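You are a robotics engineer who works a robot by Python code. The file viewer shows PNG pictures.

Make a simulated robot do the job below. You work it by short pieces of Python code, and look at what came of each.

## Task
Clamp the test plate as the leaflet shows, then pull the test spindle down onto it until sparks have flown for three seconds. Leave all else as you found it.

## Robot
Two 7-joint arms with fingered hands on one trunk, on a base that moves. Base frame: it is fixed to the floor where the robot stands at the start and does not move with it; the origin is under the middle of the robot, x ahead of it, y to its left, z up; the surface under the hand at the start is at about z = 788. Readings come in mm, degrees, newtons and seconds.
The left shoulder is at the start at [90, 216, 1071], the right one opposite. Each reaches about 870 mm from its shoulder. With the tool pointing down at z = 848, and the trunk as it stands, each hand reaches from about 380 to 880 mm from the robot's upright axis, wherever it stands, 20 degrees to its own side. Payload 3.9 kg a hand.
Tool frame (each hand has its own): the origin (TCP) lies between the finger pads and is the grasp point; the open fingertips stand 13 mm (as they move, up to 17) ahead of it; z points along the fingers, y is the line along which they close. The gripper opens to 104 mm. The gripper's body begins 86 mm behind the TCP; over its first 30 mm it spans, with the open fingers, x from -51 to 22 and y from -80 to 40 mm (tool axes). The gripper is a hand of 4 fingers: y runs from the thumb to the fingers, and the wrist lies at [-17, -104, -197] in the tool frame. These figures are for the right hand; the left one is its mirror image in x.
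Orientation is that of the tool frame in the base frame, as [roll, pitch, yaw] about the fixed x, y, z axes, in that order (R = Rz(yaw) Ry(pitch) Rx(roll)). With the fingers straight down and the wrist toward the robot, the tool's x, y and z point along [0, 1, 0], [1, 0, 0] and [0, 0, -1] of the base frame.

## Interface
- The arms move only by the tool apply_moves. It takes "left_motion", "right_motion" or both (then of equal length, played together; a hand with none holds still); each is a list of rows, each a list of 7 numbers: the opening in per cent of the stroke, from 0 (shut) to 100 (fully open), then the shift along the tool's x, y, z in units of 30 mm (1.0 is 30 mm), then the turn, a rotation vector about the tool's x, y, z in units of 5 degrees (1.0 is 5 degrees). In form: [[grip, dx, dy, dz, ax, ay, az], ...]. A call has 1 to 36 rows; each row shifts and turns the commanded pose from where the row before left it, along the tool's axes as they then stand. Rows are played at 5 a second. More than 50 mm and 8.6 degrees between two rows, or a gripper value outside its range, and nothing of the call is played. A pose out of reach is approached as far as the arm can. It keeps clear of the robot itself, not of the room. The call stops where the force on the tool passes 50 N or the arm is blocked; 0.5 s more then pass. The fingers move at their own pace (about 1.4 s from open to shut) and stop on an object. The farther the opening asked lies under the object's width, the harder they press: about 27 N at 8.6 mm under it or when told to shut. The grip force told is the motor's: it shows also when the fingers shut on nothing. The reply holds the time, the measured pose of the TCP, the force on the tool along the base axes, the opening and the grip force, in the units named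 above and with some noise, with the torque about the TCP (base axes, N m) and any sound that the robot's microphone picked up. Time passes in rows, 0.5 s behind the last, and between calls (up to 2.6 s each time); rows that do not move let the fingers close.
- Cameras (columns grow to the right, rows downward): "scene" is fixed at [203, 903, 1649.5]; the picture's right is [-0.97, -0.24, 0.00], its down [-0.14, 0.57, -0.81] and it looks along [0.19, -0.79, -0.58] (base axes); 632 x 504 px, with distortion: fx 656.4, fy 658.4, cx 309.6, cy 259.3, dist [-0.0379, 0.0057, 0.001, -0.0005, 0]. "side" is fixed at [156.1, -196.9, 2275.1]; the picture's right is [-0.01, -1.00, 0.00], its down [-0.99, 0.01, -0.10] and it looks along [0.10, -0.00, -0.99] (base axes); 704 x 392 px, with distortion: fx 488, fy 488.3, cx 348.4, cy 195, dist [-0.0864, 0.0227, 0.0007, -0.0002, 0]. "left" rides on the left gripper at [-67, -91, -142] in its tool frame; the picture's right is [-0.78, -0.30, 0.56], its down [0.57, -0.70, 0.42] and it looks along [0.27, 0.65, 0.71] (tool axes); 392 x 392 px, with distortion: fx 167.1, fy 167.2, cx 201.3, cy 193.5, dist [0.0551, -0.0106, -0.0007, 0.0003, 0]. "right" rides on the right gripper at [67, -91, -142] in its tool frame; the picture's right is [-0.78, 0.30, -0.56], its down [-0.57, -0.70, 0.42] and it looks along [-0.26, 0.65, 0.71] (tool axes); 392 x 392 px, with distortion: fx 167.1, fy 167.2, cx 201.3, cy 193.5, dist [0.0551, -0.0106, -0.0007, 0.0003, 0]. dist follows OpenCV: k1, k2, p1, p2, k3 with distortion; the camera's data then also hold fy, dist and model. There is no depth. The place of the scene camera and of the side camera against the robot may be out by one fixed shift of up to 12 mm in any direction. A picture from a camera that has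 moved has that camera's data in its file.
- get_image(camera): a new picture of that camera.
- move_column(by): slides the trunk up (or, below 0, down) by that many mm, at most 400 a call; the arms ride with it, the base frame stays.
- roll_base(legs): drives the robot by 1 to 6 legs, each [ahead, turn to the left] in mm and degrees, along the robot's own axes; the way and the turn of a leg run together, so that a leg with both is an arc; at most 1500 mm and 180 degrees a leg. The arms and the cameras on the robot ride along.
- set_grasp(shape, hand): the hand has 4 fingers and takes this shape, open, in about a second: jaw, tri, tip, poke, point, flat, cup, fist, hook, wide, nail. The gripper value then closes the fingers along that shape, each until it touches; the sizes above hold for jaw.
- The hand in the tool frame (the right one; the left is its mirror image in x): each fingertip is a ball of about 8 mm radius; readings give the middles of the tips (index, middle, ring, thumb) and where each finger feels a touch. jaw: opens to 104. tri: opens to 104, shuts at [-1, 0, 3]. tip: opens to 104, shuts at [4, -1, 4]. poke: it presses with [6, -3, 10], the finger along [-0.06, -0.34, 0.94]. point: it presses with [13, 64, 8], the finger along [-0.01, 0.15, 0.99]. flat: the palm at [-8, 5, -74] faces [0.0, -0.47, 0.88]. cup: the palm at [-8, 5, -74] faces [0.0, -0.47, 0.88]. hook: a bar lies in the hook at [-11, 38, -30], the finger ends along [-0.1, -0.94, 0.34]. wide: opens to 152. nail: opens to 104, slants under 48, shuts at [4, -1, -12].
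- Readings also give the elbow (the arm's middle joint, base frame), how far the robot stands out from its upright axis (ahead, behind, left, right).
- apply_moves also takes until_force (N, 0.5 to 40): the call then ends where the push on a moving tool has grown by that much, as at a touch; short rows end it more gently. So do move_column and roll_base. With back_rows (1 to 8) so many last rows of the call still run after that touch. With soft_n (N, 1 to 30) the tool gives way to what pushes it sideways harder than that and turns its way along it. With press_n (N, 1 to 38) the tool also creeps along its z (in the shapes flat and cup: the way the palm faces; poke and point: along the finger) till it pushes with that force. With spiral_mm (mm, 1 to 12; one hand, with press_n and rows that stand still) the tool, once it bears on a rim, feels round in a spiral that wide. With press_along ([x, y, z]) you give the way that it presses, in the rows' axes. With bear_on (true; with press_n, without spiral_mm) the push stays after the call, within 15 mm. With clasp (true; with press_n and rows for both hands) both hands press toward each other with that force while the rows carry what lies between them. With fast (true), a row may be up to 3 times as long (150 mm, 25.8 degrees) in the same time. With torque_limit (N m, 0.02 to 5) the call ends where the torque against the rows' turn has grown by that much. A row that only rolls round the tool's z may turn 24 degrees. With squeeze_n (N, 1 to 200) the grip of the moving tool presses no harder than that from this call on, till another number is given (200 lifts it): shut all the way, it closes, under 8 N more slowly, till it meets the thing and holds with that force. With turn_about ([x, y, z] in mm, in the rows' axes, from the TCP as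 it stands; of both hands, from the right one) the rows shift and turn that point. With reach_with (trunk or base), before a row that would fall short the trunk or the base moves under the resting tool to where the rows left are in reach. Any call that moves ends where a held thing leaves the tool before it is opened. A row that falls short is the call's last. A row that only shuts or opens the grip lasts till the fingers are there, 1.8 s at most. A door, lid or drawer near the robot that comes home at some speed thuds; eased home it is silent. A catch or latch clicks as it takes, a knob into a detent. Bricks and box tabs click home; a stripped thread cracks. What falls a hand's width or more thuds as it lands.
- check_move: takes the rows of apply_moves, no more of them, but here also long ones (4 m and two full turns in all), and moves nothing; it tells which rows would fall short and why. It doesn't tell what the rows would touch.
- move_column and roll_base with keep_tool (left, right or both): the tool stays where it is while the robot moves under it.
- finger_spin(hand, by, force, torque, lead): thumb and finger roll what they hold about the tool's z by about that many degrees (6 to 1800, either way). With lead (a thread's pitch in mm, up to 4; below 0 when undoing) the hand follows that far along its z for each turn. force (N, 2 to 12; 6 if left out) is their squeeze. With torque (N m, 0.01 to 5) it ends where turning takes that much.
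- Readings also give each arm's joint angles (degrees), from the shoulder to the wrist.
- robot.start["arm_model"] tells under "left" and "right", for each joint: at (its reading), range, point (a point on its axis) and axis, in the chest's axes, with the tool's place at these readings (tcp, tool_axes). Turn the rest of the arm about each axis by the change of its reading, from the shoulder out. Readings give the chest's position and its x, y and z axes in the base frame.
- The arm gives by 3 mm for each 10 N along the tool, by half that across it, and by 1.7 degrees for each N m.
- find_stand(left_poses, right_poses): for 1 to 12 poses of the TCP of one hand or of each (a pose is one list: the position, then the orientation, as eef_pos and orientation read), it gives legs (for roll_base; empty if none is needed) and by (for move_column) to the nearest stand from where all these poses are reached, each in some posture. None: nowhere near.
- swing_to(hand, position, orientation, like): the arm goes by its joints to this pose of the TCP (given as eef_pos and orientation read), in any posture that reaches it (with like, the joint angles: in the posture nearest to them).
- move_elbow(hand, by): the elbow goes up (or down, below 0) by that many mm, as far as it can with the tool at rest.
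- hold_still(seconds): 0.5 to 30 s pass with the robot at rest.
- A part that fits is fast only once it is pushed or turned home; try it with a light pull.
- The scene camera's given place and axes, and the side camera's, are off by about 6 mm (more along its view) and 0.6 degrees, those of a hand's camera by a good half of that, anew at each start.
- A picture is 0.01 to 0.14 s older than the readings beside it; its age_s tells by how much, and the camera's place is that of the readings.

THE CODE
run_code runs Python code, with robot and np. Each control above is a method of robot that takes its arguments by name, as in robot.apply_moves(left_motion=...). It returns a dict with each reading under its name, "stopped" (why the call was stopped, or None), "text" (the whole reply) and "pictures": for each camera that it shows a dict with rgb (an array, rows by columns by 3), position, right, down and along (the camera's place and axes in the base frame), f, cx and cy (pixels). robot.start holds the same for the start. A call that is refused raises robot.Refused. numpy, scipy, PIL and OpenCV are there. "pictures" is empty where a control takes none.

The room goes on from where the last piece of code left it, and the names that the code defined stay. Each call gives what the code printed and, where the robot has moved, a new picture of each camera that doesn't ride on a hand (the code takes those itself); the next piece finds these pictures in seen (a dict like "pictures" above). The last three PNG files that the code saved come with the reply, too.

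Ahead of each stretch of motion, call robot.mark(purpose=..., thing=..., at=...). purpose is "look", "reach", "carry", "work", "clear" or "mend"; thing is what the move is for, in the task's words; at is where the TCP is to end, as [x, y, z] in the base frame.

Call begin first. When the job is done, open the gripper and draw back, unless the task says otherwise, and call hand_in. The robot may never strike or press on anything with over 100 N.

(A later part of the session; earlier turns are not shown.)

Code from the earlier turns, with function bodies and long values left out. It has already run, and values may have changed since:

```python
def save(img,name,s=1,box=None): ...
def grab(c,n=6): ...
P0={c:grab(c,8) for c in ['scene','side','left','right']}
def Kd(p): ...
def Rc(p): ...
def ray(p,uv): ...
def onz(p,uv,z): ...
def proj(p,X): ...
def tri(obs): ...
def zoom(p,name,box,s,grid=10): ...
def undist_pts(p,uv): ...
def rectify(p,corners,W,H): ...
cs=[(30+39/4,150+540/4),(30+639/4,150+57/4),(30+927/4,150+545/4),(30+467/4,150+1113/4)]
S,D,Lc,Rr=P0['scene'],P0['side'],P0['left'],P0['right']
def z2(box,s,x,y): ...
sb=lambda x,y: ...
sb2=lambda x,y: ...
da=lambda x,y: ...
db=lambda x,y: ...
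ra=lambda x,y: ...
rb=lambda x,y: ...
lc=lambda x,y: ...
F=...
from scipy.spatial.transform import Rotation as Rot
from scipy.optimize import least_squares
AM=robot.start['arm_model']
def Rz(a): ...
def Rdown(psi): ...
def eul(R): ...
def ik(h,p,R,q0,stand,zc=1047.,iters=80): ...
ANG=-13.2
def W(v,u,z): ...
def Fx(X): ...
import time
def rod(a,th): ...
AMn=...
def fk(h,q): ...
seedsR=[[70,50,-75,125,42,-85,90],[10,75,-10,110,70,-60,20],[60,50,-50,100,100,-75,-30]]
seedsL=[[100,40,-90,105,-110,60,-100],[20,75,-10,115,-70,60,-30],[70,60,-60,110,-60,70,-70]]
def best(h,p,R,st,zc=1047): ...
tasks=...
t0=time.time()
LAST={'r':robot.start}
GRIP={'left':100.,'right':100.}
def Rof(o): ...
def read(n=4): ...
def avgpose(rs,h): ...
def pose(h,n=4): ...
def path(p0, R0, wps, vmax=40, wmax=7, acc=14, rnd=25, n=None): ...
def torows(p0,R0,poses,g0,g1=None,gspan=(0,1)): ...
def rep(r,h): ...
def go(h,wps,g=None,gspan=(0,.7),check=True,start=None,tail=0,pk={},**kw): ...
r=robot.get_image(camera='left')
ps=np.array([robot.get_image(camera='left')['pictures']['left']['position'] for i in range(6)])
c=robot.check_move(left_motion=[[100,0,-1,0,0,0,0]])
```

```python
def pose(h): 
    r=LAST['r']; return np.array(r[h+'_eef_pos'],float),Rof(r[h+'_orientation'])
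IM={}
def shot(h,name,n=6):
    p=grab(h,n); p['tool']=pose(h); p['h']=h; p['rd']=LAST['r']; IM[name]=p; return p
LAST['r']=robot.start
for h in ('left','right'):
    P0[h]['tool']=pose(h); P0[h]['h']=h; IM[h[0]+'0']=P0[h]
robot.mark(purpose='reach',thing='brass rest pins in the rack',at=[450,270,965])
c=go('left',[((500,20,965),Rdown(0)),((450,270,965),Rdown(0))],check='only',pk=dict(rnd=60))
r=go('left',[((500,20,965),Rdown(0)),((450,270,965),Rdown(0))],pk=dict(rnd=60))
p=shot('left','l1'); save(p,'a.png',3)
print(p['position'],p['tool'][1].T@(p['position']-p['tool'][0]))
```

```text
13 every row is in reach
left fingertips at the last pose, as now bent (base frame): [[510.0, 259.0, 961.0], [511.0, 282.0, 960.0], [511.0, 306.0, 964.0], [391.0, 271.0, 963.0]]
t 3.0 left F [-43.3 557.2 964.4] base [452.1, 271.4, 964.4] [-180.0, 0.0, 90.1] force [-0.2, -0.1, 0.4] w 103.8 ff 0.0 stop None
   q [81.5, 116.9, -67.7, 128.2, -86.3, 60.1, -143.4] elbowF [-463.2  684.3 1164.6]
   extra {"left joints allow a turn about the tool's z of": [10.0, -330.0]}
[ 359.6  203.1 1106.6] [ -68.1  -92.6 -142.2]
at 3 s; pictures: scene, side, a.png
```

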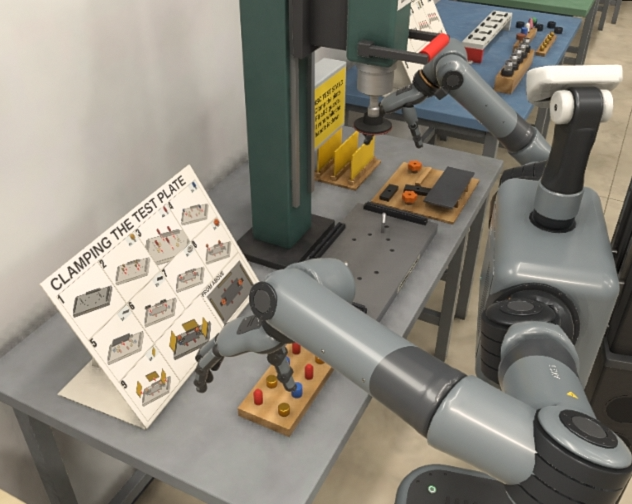

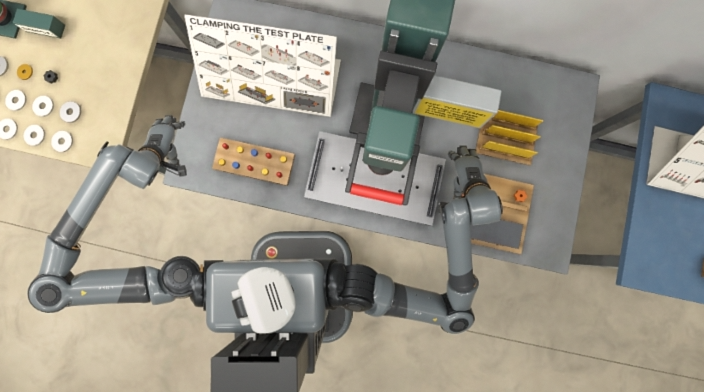

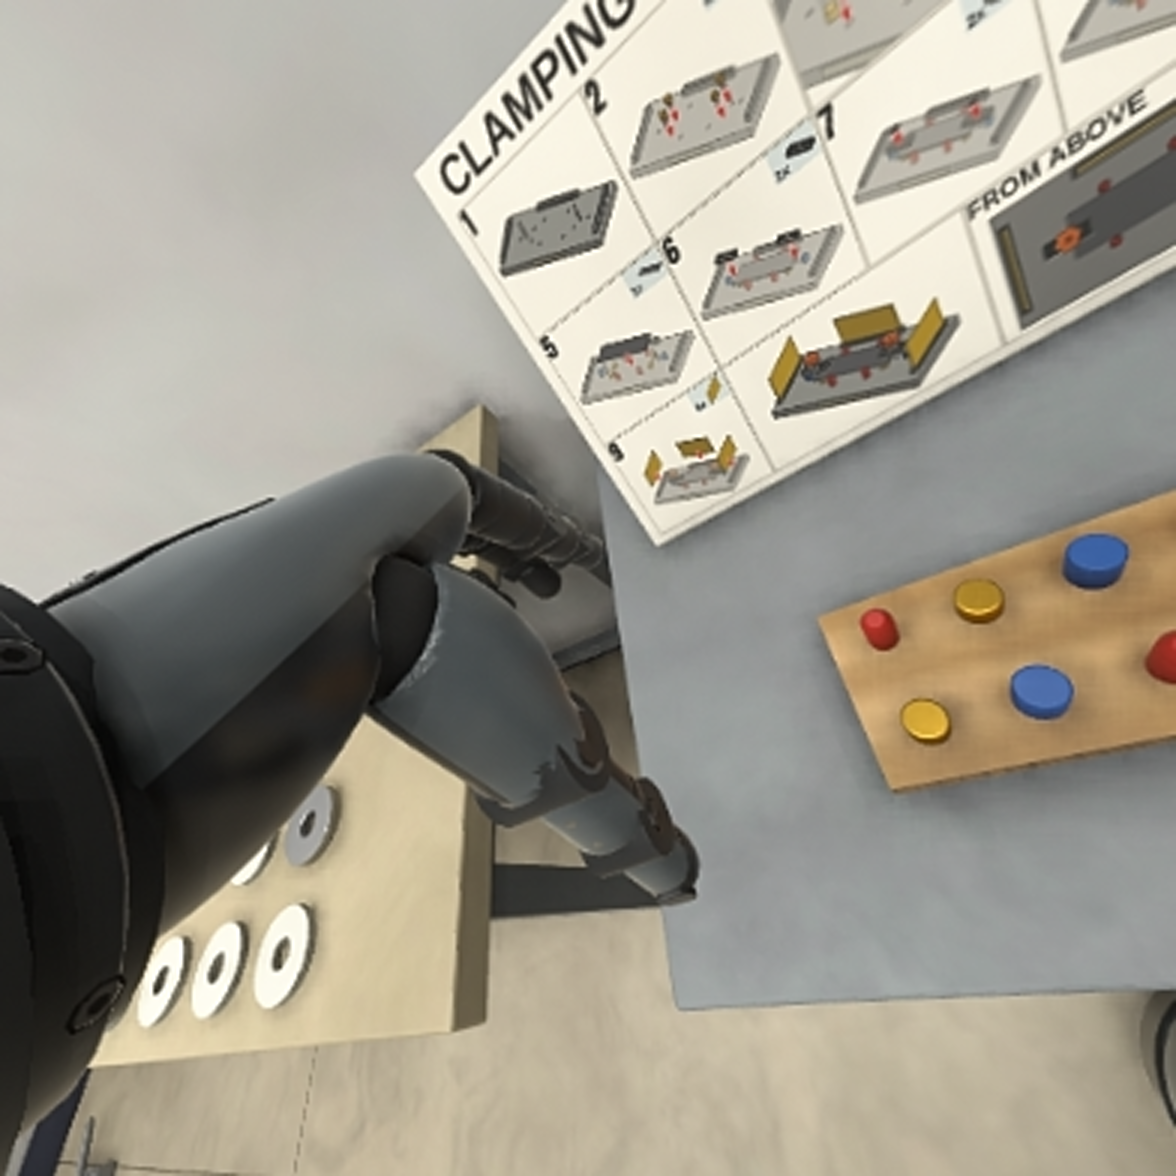

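```python
S1=grab('scene',8); D1=grab('side',8)
robot.mark(purpose='reach',thing='brass rest pins in the rack, from a stand in front of the fixture',at=[385,5,965])
r=robot.roll_base(legs=[[-300,30],[160,-52]]); rep(r,'left'); rep(r,'right'); print(r['robot x, y, heading'])
p=shot('left','l2'); save(p,'a.png',3)
p=shot('right','r1'); save(p,'b.png',3)
```

```text
t 8.0 left F [-50.4 302.8 963. ] base [387.1, 25.3, 963.0] [180.0, 0.0, 68.7] force [0.2, 0.2, -0.1] w 103.8 ff 0.0 stop None
   q [81.3, 116.8, -67.6, 128.2, -86.4, 60.1, -143.3] elbowF [-397.1  570.5 1162.9]
t 8.0 right F [-255.6 -440.5  987.5] base [17.6, -651.5, 987.5] [-179.9, -0.1, 68.8] force [-0.4, -0.8, -0.8] w 103.6 ff 0.1 stop None
   q [-28.2, 61.6, 64.7, 131.6, 85.8, -95.1, 10.6] elbowF [-617.2 -380.5  954.5]
[-130.7, -64.8, -21.4]
at 8 s; pictures: scene, side, a.png, b.png
```

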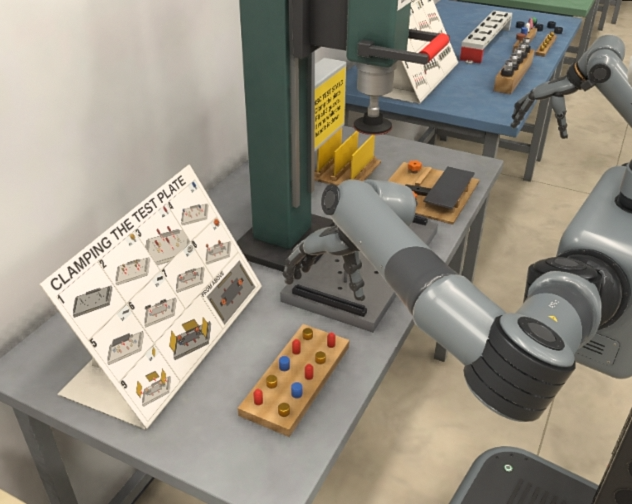

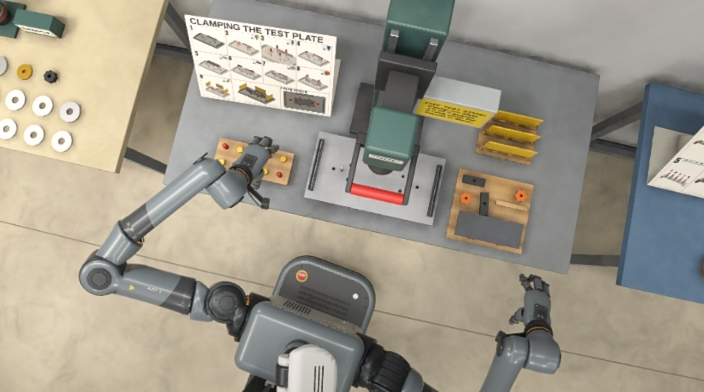

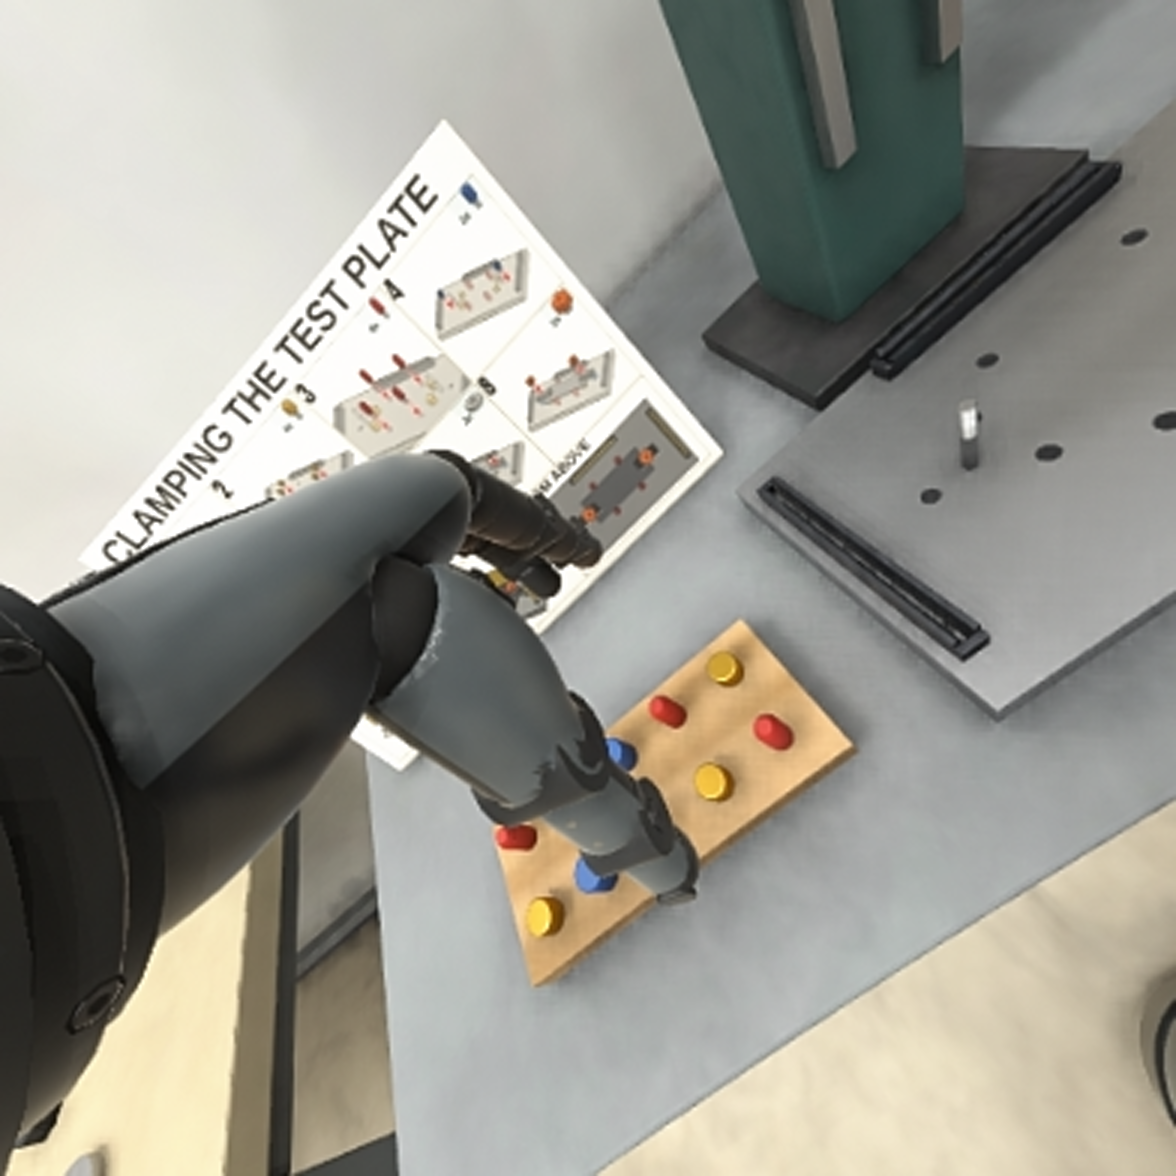

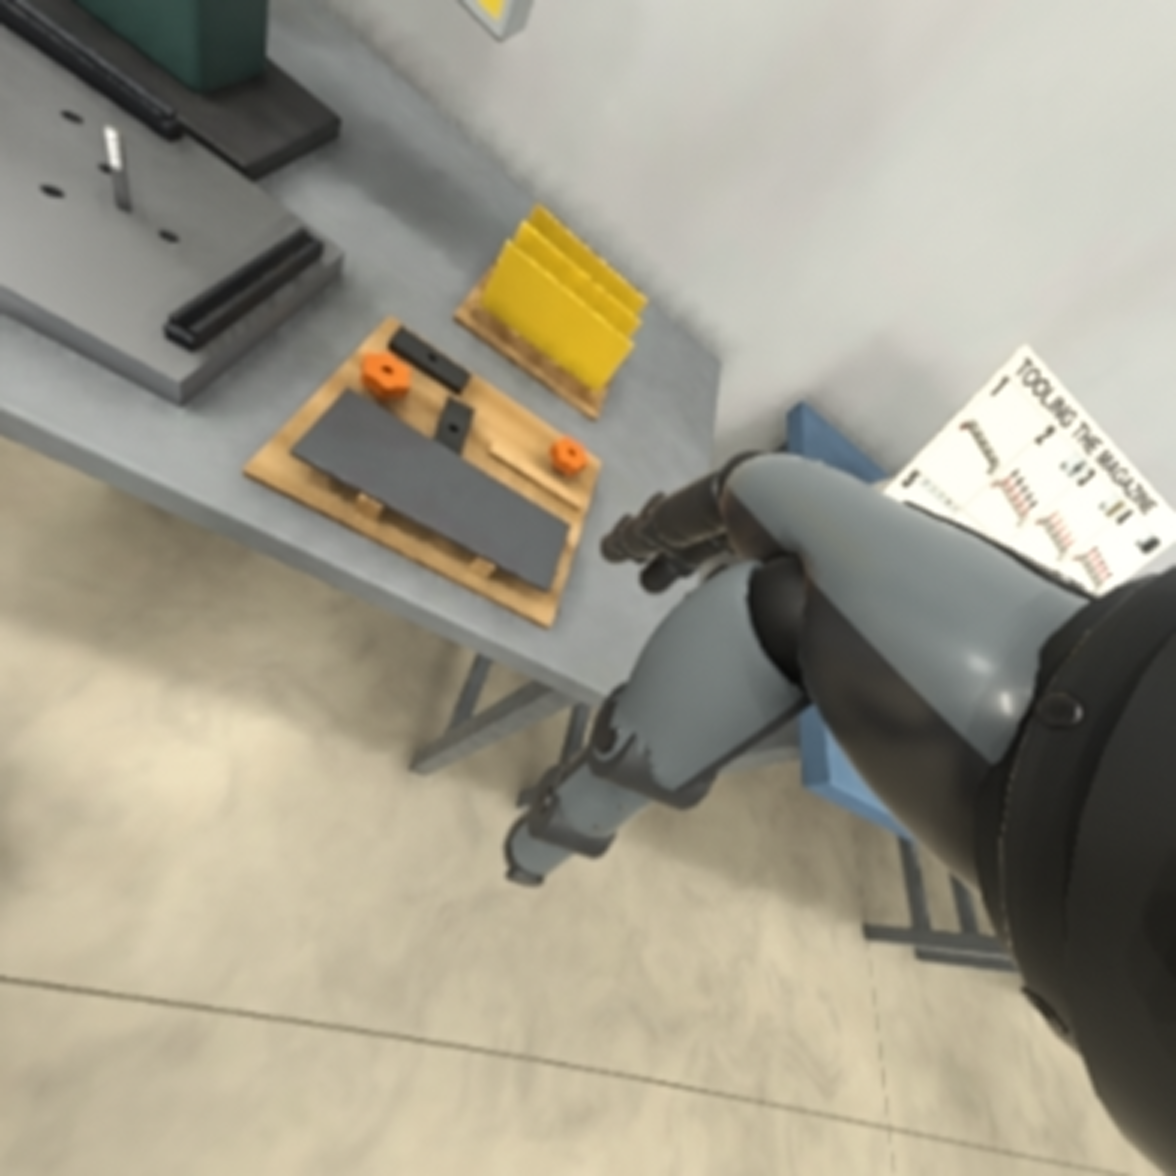

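```python
S2=grab('scene',8); D2=grab('side',8)
zoom(IM['l2'],'a.png',(230,40,392,250),6)
zoom(IM['l2'],'b.png',(155,195,295,335),8)
zoom(IM['l1'],'c.png',(262,155,392,275),9)
```

```text
at 8 s; pictures: a.png, b.png, c.png
```

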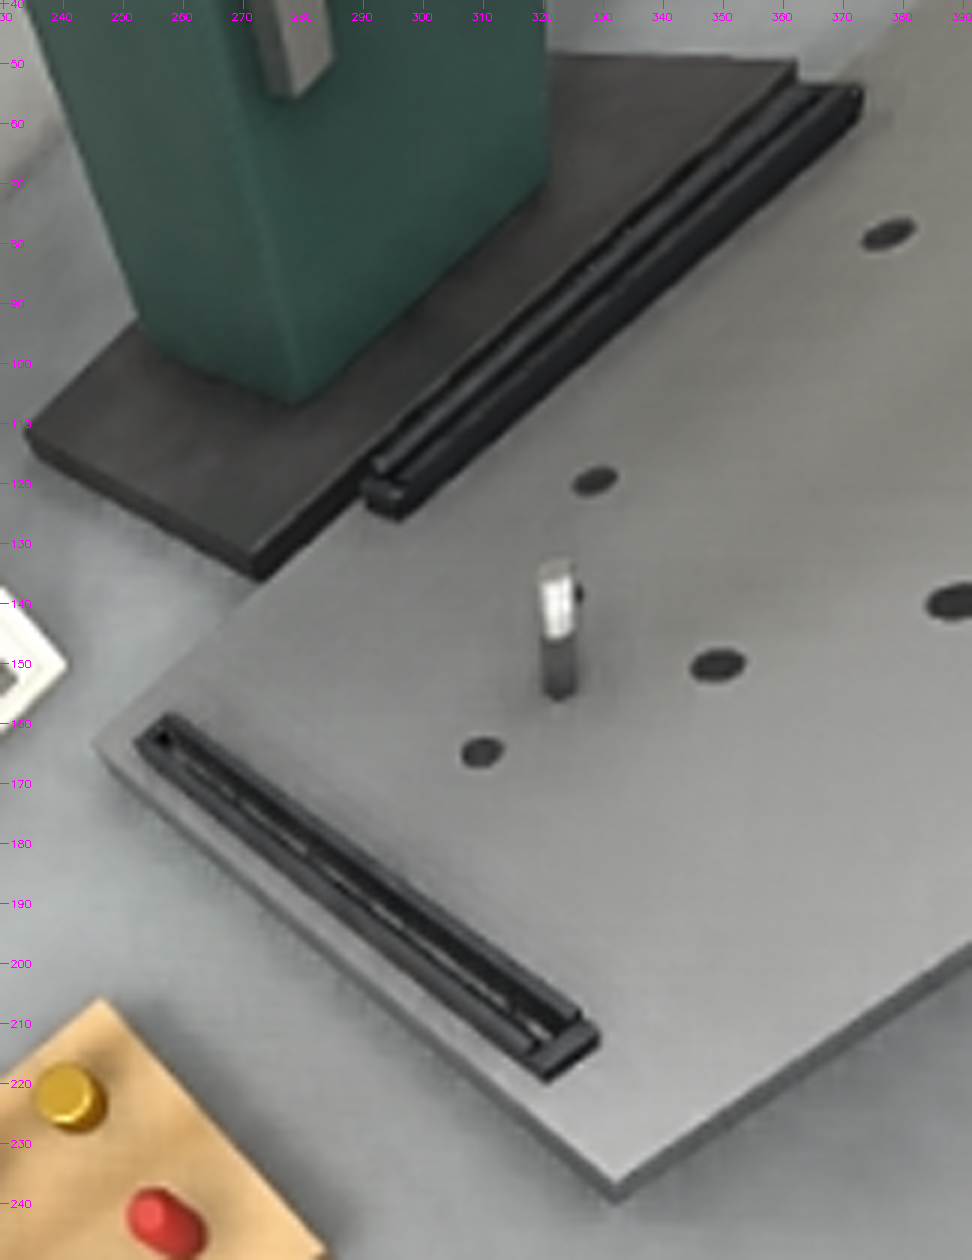

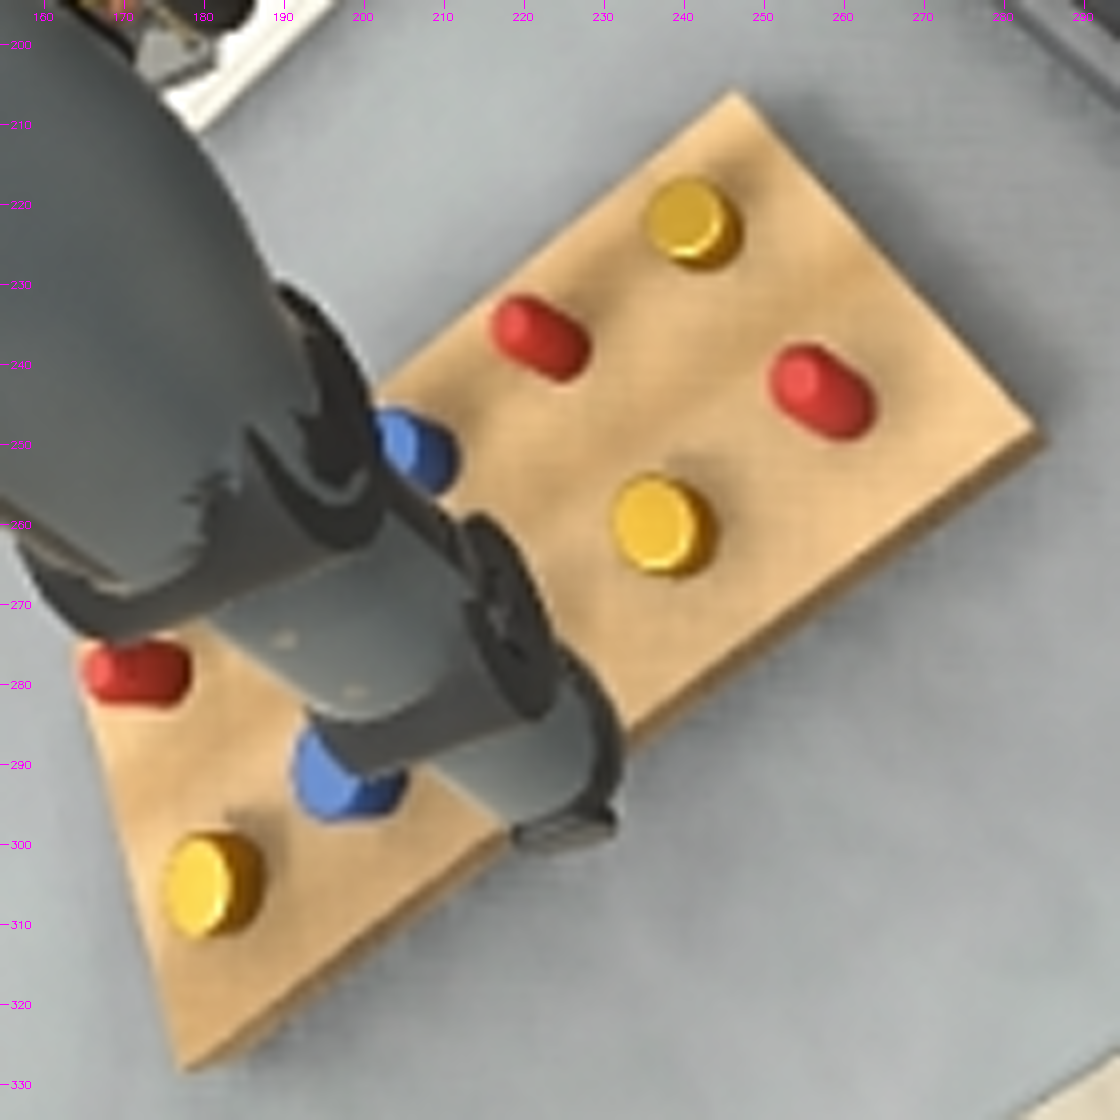

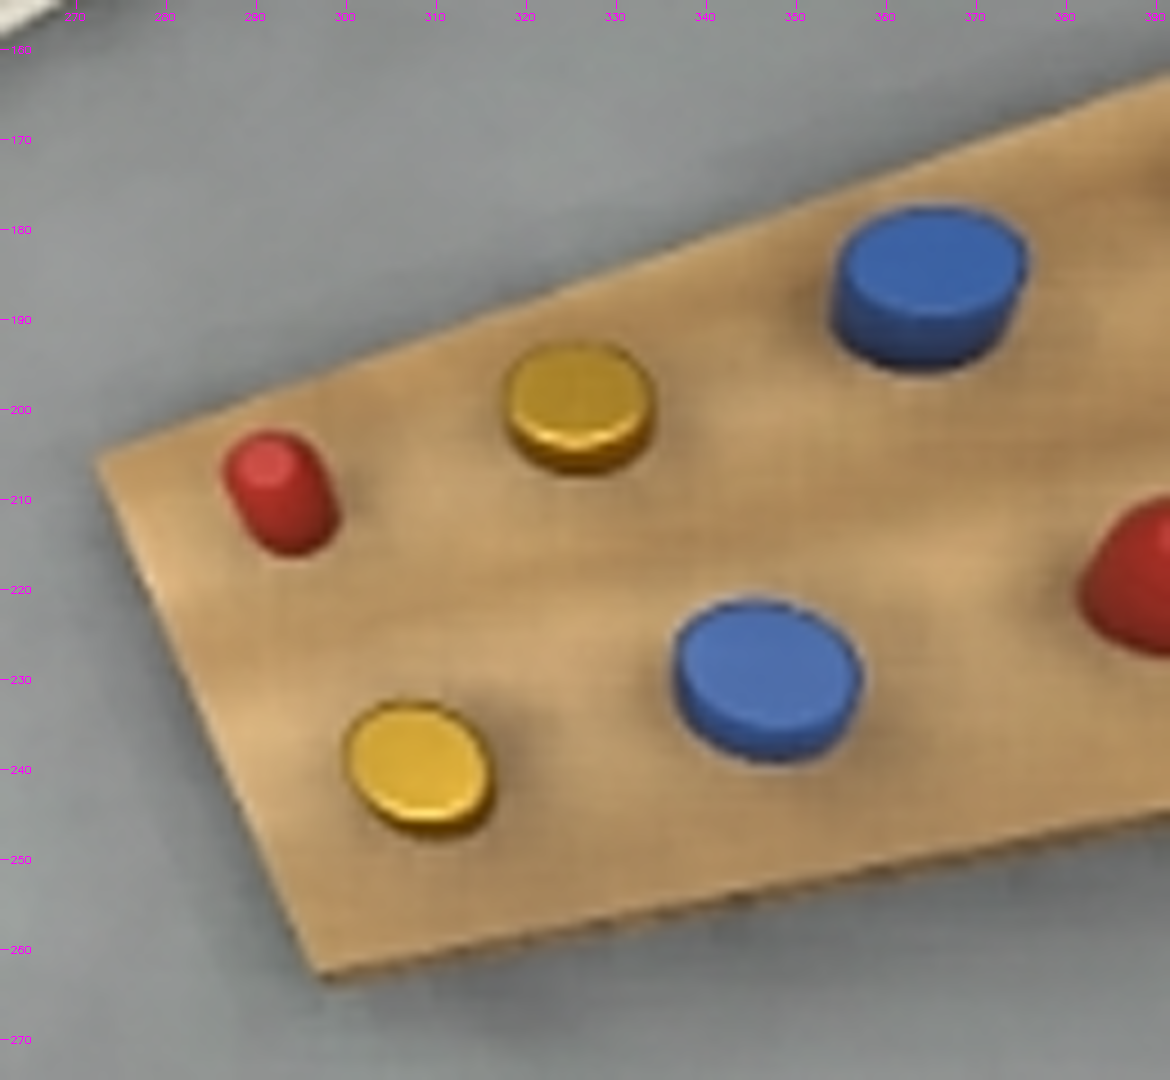

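```python
zoom(IM['r1'],'a.png',(0,0,230,220),5)
zoom(S1,'b.png',(310,190,450,310),9)
zoom(D2,'c.png',(435,100,555,265),7)
```

```text
at 8 s; pictures: a.png, b.png, c.png
```

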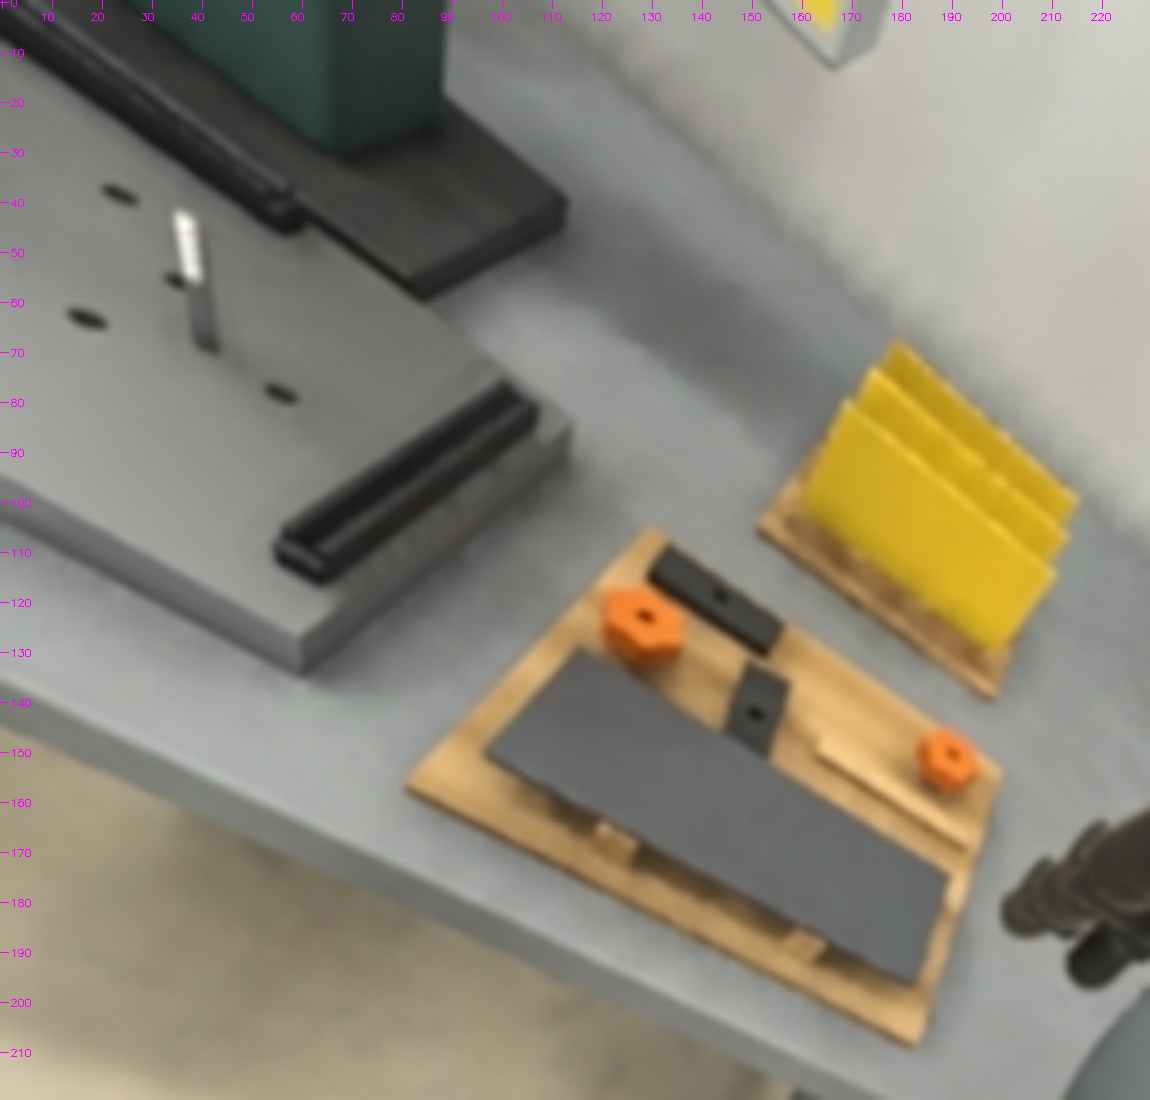

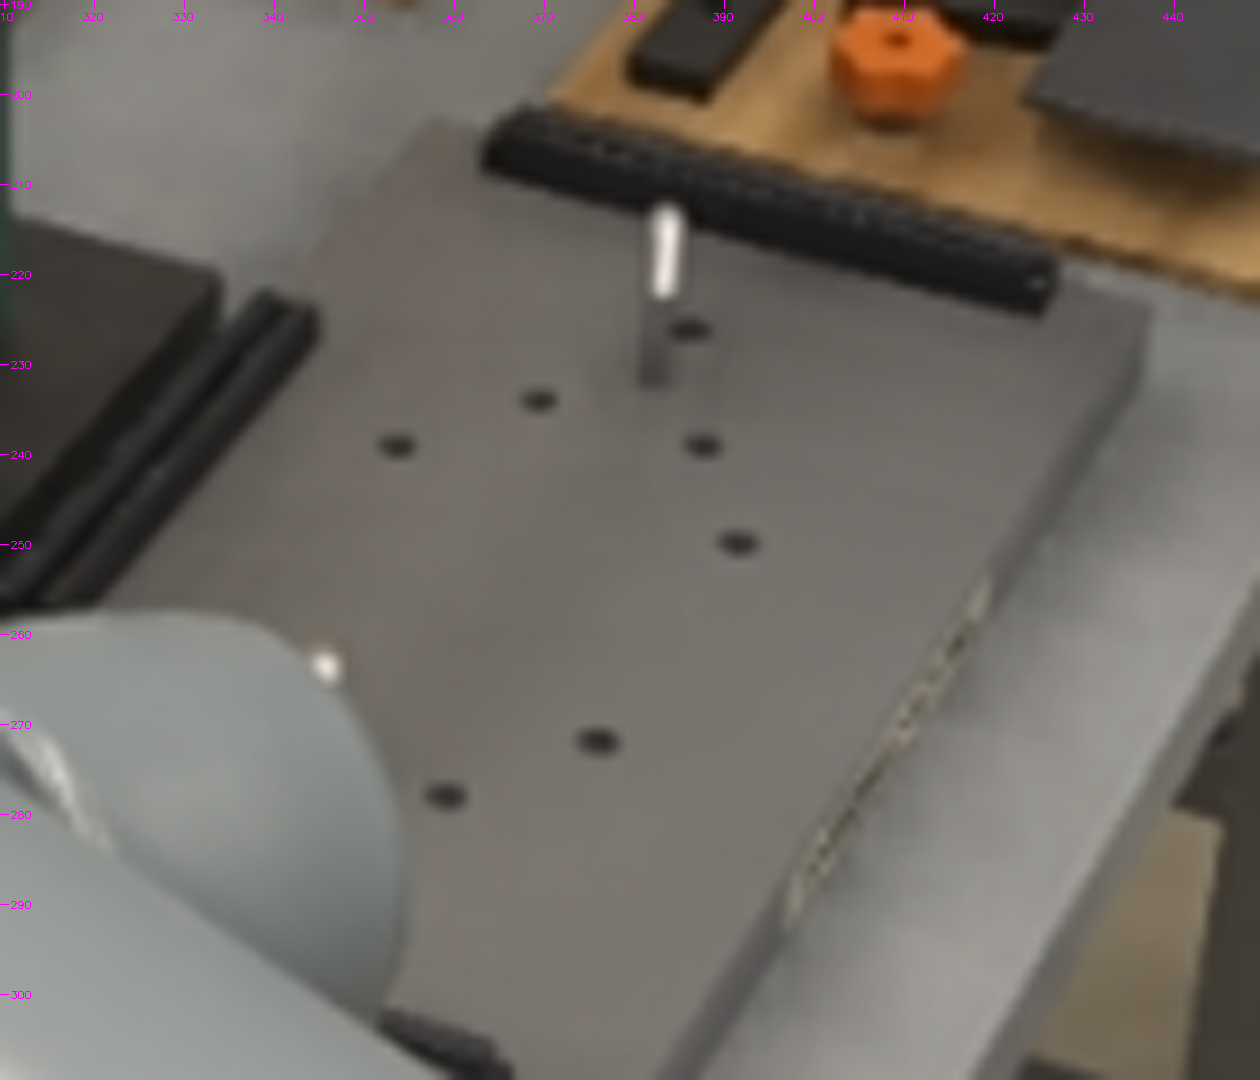

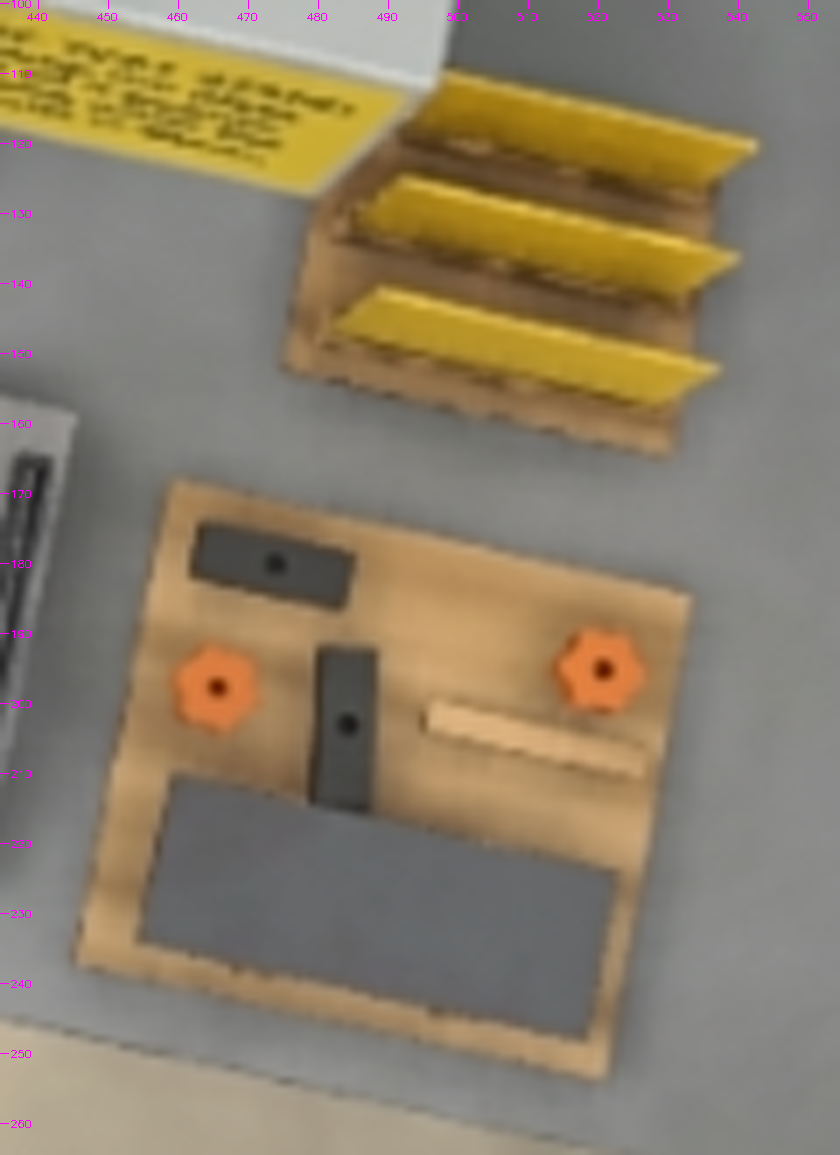

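```python
def dark(p,uv,rad=6,ch=None):
    g=p['rgb'].astype(float).mean(2) if ch is None else p['rgb'][...,ch].astype(float)
    u,v=uv
    for it in range(3):
        x0,y0=int(round(u)),int(round(v)); R=int(rad+2)
        ys,xs=np.mgrid[max(y0-R,0):min(y0+R+1,g.shape[0]),max(x0-R,0):min(x0+R+1,g.shape[1])]
        w=g[ys,xs]; d=np.hypot(xs-u,ys-v); ring=(d>rad)&(d<=rad+2)
        bg=np.median(w[ring]); lo=w[d<=rad].min()
        m=np.clip(((bg-w)/(bg-lo)-.2)/.5,0,1)*(d<=rad)
        u=(m*xs).sum()/m.sum(); v=(m*ys).sum()/m.sum()
    return (u,v)
IM['S']=S;IM['D']=D;IM['S1']=S1;IM['D2']=D2;IM['S2']=S2
for k in ('S','S1','S2'): IM[k]['h']='scene'
for k in ('D','D2'): IM[k]['h']='side'
OB=[]  # (image, point, uv, sigma)
def ob(im,pt,uv,sg=.5,rad=None):
    if rad: uv=dark(IM[im],uv,rad); sg=min(sg,.2)
    OB.append((im,pt,np.array(uv,float),sg))
l2a=lambda x,y:z2((230,40),6,x,y); l2b=lambda x,y:z2((155,195),8,x,y); l1c=lambda x,y:z2((262,155),9,x,y)
r1a=lambda x,y:z2((0,0),5,x,y); s1b=lambda x,y:z2((310,190),9,x,y); d2c=lambda x,y:z2((435,100),7,x,y)
for pt,xy in dict(heelL=(482,752),restLf=(718,665),pinLb=(595,481),pinRb=(888,233)).items(): ob('l2',pt,l2a(*xy),rad=6.5)
for pt,xy in dict(heelR=(507,874),restRb=(459,729),restRf=(317,819),pinRb=(443,618),pinRf=(123,789),pinLb=(231,424),restLb=(51,363)).items(): ob('r0',pt,ra(*xy),rad=5.5 if pt in('restRb','heelR','pinRb') else 7)
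for pt,xy in dict(heelR=(281,394),restRf=(87,318),pinRb=(120,194)).items(): ob('r1',pt,r1a(*xy),rad=5.5)
for pt,xy in dict(restRb=(538,400),restRf=(703,446),pinRb=(396,446),pinRf=(738,543),pinLf=(598,741),restLf=(446,796)).items(): ob('S1',pt,s1b(*xy),rad=3.5)
ob('S1','heelR',s1b(690,330),.3)
for pt,xy in dict(heelL=(218,543),heelR=(636,636),restRb=(565,582),restRf=(550,655)).items(): ob('D',pt,db(*xy),rad=2.6)
for k,o in F.items():
    if k.startswith(('heel','rest','pin')): continue
    for p,uv in o:
        ob({id(S):'S',id(D):'D',id(Lc):'l0',id(Rr):'r0'}[id(p)],k,uv,.3 if k[:2] in('g_','b_','kn','st') else .7)
for pt,xy in dict(baseLb=(92,741),baseLf=(615,1183),colL=(252,556)).items(): ob('l2',pt,l2a(*xy),.7)
ob('D','baseLf',db(72,686),.7)
for pt,xy in dict(g_b5=(686,219),g_f4=(653,524),g_f1=(197,886)).items(): ob('l2',pt,l2b(*xy),.25)
for pt,xy in dict(rack_br=(736,89),rack_fr=(1035,426),rack_fl=(181,1070)).items(): ob('l2',pt,l2b(*xy),.6)
for pt,xy in dict(r_b4=(512,321),r_f5=(797,378),r_b1=(98,673)).items(): ob('l2',pt,l2b(*xy),.4)
for pt,xy in dict(g_b2=(578,393),g_f1=(416,761),b_b3=(933,260),b_f2=(767,665),r_b1=(266,461)).items(): ob('l1',pt,l1c(*xy),.25)
for pt,xy in dict(rack_bl=(93,459),rack_fl=(317,975)).items(): ob('l1',pt,l1c(*xy),.6)
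for pt,xy in dict(r_b4=(500,285),r_f5=(746,239),r_b1=(231,634),r_f3=(589,459)).items(): ob('S',pt,sb2(*xy),.5)
for pt,xy in dict(r_b4=(489,775),r_f5=(543,873),r_b1=(272,727),r_f3=(396,839)).items(): ob('D',pt,da(*xy),.5)
for pt,xy in dict(knob1=(646,616),knob2=(953,753),strap1=(721,596),strap2=(756,713)).items(): ob('r1',pt,r1a(*xy),.3)
for pt,xy in dict(plate_bl=(581,647),plate_fl=(484,753),plate_br=(951,876),plate_fr=(914,985),baseRf=(302,637),baseRb=(573,422),g1topL=(848,402),g2topL=(873,369),g3topL=(897,341),g1topR=(1056,573),g2topR=(1069,535),g3topR=(1080,498),studRtop=(185,212)).items(): ob('r1',pt,r1a(*xy),.7)
for pt,xy in dict(knob1=(218,687),strap1=(276,564),strap2=(348,724)).items(): ob('D2',pt,d2c(*xy),.25)
for pt,xy in dict(plate_bl=(173,772),plate_fl=(138,940),g1topR=(722,369),g3topR=(760,146)).items(): ob('D2',pt,d2c(*xy),.6)
ob('S','strap1',z2((360,150),11,321,447),.3); ob('S1','studLtop',s1b(326,660),.6); ob('l2','studLtop',l2a(556,569),.6); ob('D','studLtop',db(258,540),.6)
# leaflet corners
ob('S','lfTR',cs[1],.6);ob('S','lfTL',cs[0],.6);ob('S','lfBL',cs[3],.6);ob('S','lfBR',cs[2],.6)
ob('D','lfTR',da(835,184),.6);ob('D','lfTL',da(72,72),.6);ob('D','lfBL',da(157,484),.6)
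ob('l0','lfTR',z2((0,0),2.5,421,143),.7);ob('l0','lfBR',z2((140,80),6,844,982),.6);ob('l0','lfBL',lc(37,245),.6);ob('r0','lfBR',ra(283,125),.7)
ob('l1','lfTL',z2((0,0),3,414,175),.7);ob('l1','lfBL',z2((0,0),3,659,546),.7);ob('l2','lfTR',z2((0,0),3,443,119),.7);ob('l2','lfBR',l2a(69,664),.6);ob('l2','lfBL',z2((0,0),3,402,771),.7)
CAMS=['scene','side','left','right']; CAL={c:np.zeros(6) for c in CAMS}
def cal(p,c=None,dx=None):
    c=CAL[p['h']] if c is None else c
    R=Rc(p); q=dict(p); pos=np.array(p['position'])+R.T@c[:3]
    if dx is not None: pos=pos+dx
    R2=Rot.from_rotvec(np.radians(c[3:])).as_matrix()@R
    q.update(position=pos,right=R2[0],down=R2[1],along=R2[2]); return q
PT={}
def bundle(extra=None,verbose=True):
    cnt={}
    for o in OB: cnt.setdefault(o[1],[]).append(o)
    names=[n for n,v in cnt.items() if len(v)>1]; idx={n:i for i,n in enumerate(names)}
    X=np.array([PT[n] if n in PT else tri([(cal(IM[o[0]]),o[2]) for o in cnt[n]])[0] for n in names])
    ims=sorted({o[0] for o in OB}); hims=[i for i in ims if IM[i]['h'] in('left','right')]
    by={i:[o for o in OB if o[0]==i and o[1] in idx] for i in ims}
    pre={i:([idx[o[1]] for o in v],np.array([o[2] for o in v]),np.array([o[3] for o in v])[:,None]) for i,v in by.items() if v}
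    def res(x,full=False):
        cs_=x[:24].reshape(4,6); dx=x[24:24+3*len(hims)].reshape(-1,3); X=x[24+3*len(hims):].reshape(-1,3); out=[];det={}
        for i,(ii,uv,sg) in pre.items():
            p=cal(IM[i],cs_[CAMS.index(IM[i]['h'])],dx[hims.index(i)] if i in hims else None)
            e=proj(p,X[ii])-uv; det[i]=e; out.append((e/sg).ravel())
        out.append((cs_[:2]/[8,8,10,.6,.6,.6]).ravel()); out.append((cs_[2:]/[2.5,2.5,3.5,.35,.35,.35]).ravel()); out.append(dx.ravel()/.25)
        hz=np.array([X[idx[n],2] for n in names if n.startswith(('heel','rest','pin','base'))]); out.append((hz-hz.mean())/.2)
        for pre_ in ('g_','b_','r_','rack','plate','knob','strap','stud'):
            hz=np.array([X[idx[n],2] for n in names if n.startswith(pre_)]); out.append((hz-hz.mean())/.3)
        if extra: out.append(extra({n:X[i] for n,i in idx.items()},cs_))
        return det if full else np.concatenate(out)
    x0=np.r_[np.concatenate([CAL[c] for c in CAMS]),np.zeros(3*len(hims)),X.ravel()]
    s=least_squares(res,x0,loss='soft_l1',f_scale=1.5,x_scale='jac',max_nfev=40); x=s.x
    for i,c in enumerate(CAMS): CAL[c]=x[6*i:6*i+6]
    X=x[24+3*len(hims):].reshape(-1,3)
    for n,i in idx.items(): PT[n]=X[i]
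    cov=np.linalg.pinv(s.jac.T@s.jac); sd=np.sqrt(np.diag(cov))
    if verbose:
        for i,c in enumerate(CAMS): print(c,np.array2string(CAL[c],precision=2),np.array2string(sd[6*i:6*i+6],precision=2))
        det=res(x,True)
        for i,e in det.items(): print(i,'rms %.2f'%np.sqrt((e**2).mean()),[(o[1],np.round(k,1)) for o,k in zip(by[i],e) if np.abs(k).max()>3*o[3]])
    return {n:sd[24+3*len(hims)+3*i:][:3] for n,i in idx.items()}
sd=bundle()
for n in PT: print(n,PT[n],Fx(PT[n]),sd[n])
```

```text
scene [  0.11 -14.53  -1.06   0.55   0.07  -0.08] [2.81 3.88 2.77 0.14 0.12 0.13]
side [ 5.06  4.53 -0.5  -0.52  0.05 -0.07] [5.21 4.8  2.96 0.18 0.2  0.1 ]
left [ 0.45  1.76  2.59  0.03 -0.43  0.07] [1.59 1.48 2.21 0.14 0.16 0.09]
right [-0.18  0.16 -4.16  0.39  0.22  0.13] [1.73 1.56 2.38 0.12 0.17 0.09]
D rms 0.20 []
D2 rms 0.13 []
S rms 0.20 []
S1 rms 0.34 []
l0 rms 0.20 []
l1 rms 0.21 []
l2 rms 0.16 []
r0 rms 0.15 []
r1 rms 0.26 []
heelL [ 402.5 -157.1  803.8] [  6.2 128.7 803.8] [1.5 1.3 2.5]
restLf [ 368.9 -199.4  803.8] [-16.7  79.8 803.8] [1.5 1.3 2.5]
pinLb [ 428.1 -250.   803.8] [ 52.4  44.1 803.8] [1.5 1.4 2.5]
pinRb [ 407.2 -339.   803.8] [ 52.3 -47.3 803.8] [1.6 1.5 2.5]
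heelR [ 342.2 -410.8  803.8] [   5.5 -132.   803.8] [1.6 1.5 2.5]
restRb [ 375.7 -368.6  803.8] [ 28.5 -83.3 803.8] [1.6 1.5 2.5]
restRf [ 331.1 -358.1  803.8] [-17.3 -83.3 803.8] [1.6 1.4 2.5]
pinRf [ 316.3 -318.   803.8] [-40.9 -47.6 803.8] [1.5 1.4 2.5]
studRtop [ 347.9 -386.   854.9] [   5.4 -106.6  854.9] [1.6 1.5 2.6]
baseRf [ 224.8 -454.1  803.8] [ -98.9 -201.   803.8] [1.7 1.6 2.5]
baseRb [ 427.7 -501.   803.8] [ 109.4 -200.3  803.8] [2.1 2.  2.6]
baseLb [ 519.5 -114.7  803.8] [110.5 196.7 803.8] [1.5 1.4 2.5]
knob2 [ 312.2 -727.6  812.6] [  48.6 -447.3  812.6] [2.  2.1 2.7]
knob1 [ 306.4 -557.7  812.7] [   4.2 -283.2  812.7] [1.8 1.7 2.7]
strap2 [ 290.9 -617.9  798.5] [   2.9 -345.3  798.5] [1.9 1.9 2.7]
plate_bl [ 269.4 -536.4  812.5] [ -36.7 -270.9  812.5] [1.9 1.9 2.8]
plate_fl [ 197.1 -519.2  812.5] [-111.1 -270.7  812.5] [1.7 1.7 2.7]
plate_br [ 223.4 -729.8  812.5] [ -37.4 -469.7  812.5] [2.3 2.5 2.8]
plate_fr [ 151.5 -712.9  812.5] [-111.2 -469.7  812.5] [2.2 2.4 2.8]
rack_br [451.1 -37.3 798.7] [ 26.2 256.5 798.7] [1.4 1.3 2.6]
rack_bl [506.6 196.6 798.7] [ 26.9 496.9 798.7] [1.4 1.4 2.6]
rack_fr [354.1 -14.  798.7] [-73.5 257.  798.7] [1.5 1.4 2.6]
rack_fl [409.7 218.9 798.7] [-72.6 496.4 798.7] [1.4 1.3 2.6]
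g_b5 [433.2  -3.6 813. ] [  1.1 285.2 813. ] [1.5 1.3 2.6]
g_f4 [395.4  52.3 813.1] [-48.5 331.  813.1] [1.4 1.2 2.6]
g_b2 [465.3 129.9 813. ] [  1.8 422.5 813. ] [1.4 1.2 2.6]
g_f1 [427.2 186.3 813. ] [-48.1 468.7 813. ] [1.4 1.1 2.6]
b_b3 [454.8  85.2 818.2] [  1.9 376.6 818.2] [1.4 1.3 2.7]
b_f2 [416.6 141.6 818.2] [-48.2 422.7 818.2] [1.4 1.2 2.7]
handleL [ 279.3 -208.  1287.1] [-102.1   51.  1287.1] [2.1 2.5 2.9]
handleR [ 254.2 -313.6 1287.8] [-102.4  -57.5 1287.8] [2.1 2.6 2.9]
g1topL [ 467.4 -619.   871.8] [ 174.9 -306.2  871.8] [2.5 2.4 3.1]
g2topL [ 516.2 -631.4  871.5] [ 225.3 -307.1  871.5] [2.5 2.4 3.2]
g2topR [ 481.1 -774.4  871.3] [ 223.8 -454.3  871.3] [2.6 2.9 3.4]
baseLf [316.3 -66.4 803.8] [-98.4 197.4 803.8] [1.5 1.5 2.5]
r_b4 [443.9  40.6 826.9] [  1.4 330.7 826.9] [1.5 1.3 2.6]
r_f5 [384.8   8.  826.9] [-48.7 285.5 826.9] [1.5 1.3 2.6]
r_b1 [475.8 174.9 827. ] [  1.8 468.7 827. ] [1.5 1.2 2.6]
r_f3 [405.5  97.3 826.9] [-48.8 377.1 826.9] [1.5 1.5 2.6]
strap1 [ 361.9 -588.7  798.5] [  65.3 -300.8  798.5] [1.9 1.9 2.7]
g1topR [ 432.5 -763.5  873.3] [ 173.9 -454.8  873.3] [3.  2.8 4. ]
g3topR [ 528.9 -786.   874.8] [ 272.9 -454.7  874.8] [3.2 2.9 4.1]
studLtop [ 395.8 -181.7  854.9] [  5.4 103.2 854.9] [1.6 1.6 2.6]
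lfTR [ 717.6 -175.4 1042.7] [ 317.2  182.8 1042.7] [2.1 1.5 2.6]
lfTL [ 792.8  237.8 1042.9] [ 296.1  602.3 1042.9] [2.2 1.8 2.8]
lfBL [644.6 263.8 784.2] [145.8 593.8 784.2] [1.6 1.6 2.9]
lfBR [ 570.7 -148.8  783.3] [168.2 175.2 783.3] [1.6 1.4 2.9]
at 8 s; pictures: none, as the robot has not moved
```

```python
C=np.r_[((PT['heelL']+PT['heelR'])/2)[:2],0]; ANG=-13.35; EV=Rz(ANG)[:,0]; EU=Rz(ANG)[:,1]
robot.mark(purpose='reach',thing='first brass rest pin',at=[433,-4,812])
r=robot.set_grasp(shape='tri',hand='left'); rep(r,'left'); print(r['left_fingertips']); print(r['text'])
p=shot('left','l3'); save(p,'a.png',3); print(p['position'],IM['l2']['position'])
```

```text
t 8.9 left F [-56.8 303.9 963.1] base [387.2, 24.9, 963.1] [180.0, 0.0, 68.7] force [-0.4, 0.2, -0.6] w 103.9 ff 0.0 stop None
   q [81.3, 116.8, -67.6, 128.2, -86.4, 60.1, -143.3] elbowF [-404.4  571.1 1162.9]
[[-11.8, 59.6, 2.6], [11.4, 59.4, 3.4], [30.5, -7.9, -47.4], [-0.2, -59.8, 0.6]]
t: 8.9
left_eef_pos: [387.2, 24.9, 963.1]
left_orientation: [180.0, 0.0, 68.7]
left_wrist_force: [-0.4, 0.2, -0.6]
left_wrist_torque: [0.01, 0.03, 0.03]
left_gripper_width: 103.9
left_finger_force: 0.0
left_shape: tri
left_fingertips: [[-11.8, 59.6, 2.6], [11.4, 59.4, 3.4], [30.5, -7.9, -47.4], [-0.2, -59.8, 0.6]]
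left_joint angles: [81.3, 116.8, -67.6, 128.2, -86.4, 60.1, -143.3]
left_elbow: [110.7, 365.1, 1162.9]
right_eef_pos: [17.5, -651.6, 987.4]
right_orientation: [-179.9, -0.1, 68.8]
right_wrist_force: [-0.5, -0.4, -0.2]
right_wrist_torque: [0.01, 0.01, 0.01]
right_gripper_width: 103.6
right_finger_force: 0.1
right_shape: jaw
right_fingertips: [[11.9, 60.0, 3.0], [-11.6, 60.6, 3.9], [-34.9, 60.0, -0.3], [0.0, -60.3, 1.6]]
right_joint angles: [-28.2, 61.6, 64.7, 131.6, 85.8, -95.1, 10.6]
right_elbow: [-320.8, -510.5, 954.5]
trunk travel left (down, up): [-500.0, 440.0]
robot x, y, heading: [-130.7, -64.8, -21.4]
stands out: [529.0, 243.0, 568.0, 551.0]
chest position: [-131.6, -63.8, 1047.5]
chest axes: [[0.9323, -0.3616, 0.0], [0.3616, 0.9323, 0.0], [0.0, 0.0, 1.0]]
[ 277.9   -4.8 1105.5] [ 277.9   -4.5 1105.5]
at 9 s; pictures: scene, side, a.png
```

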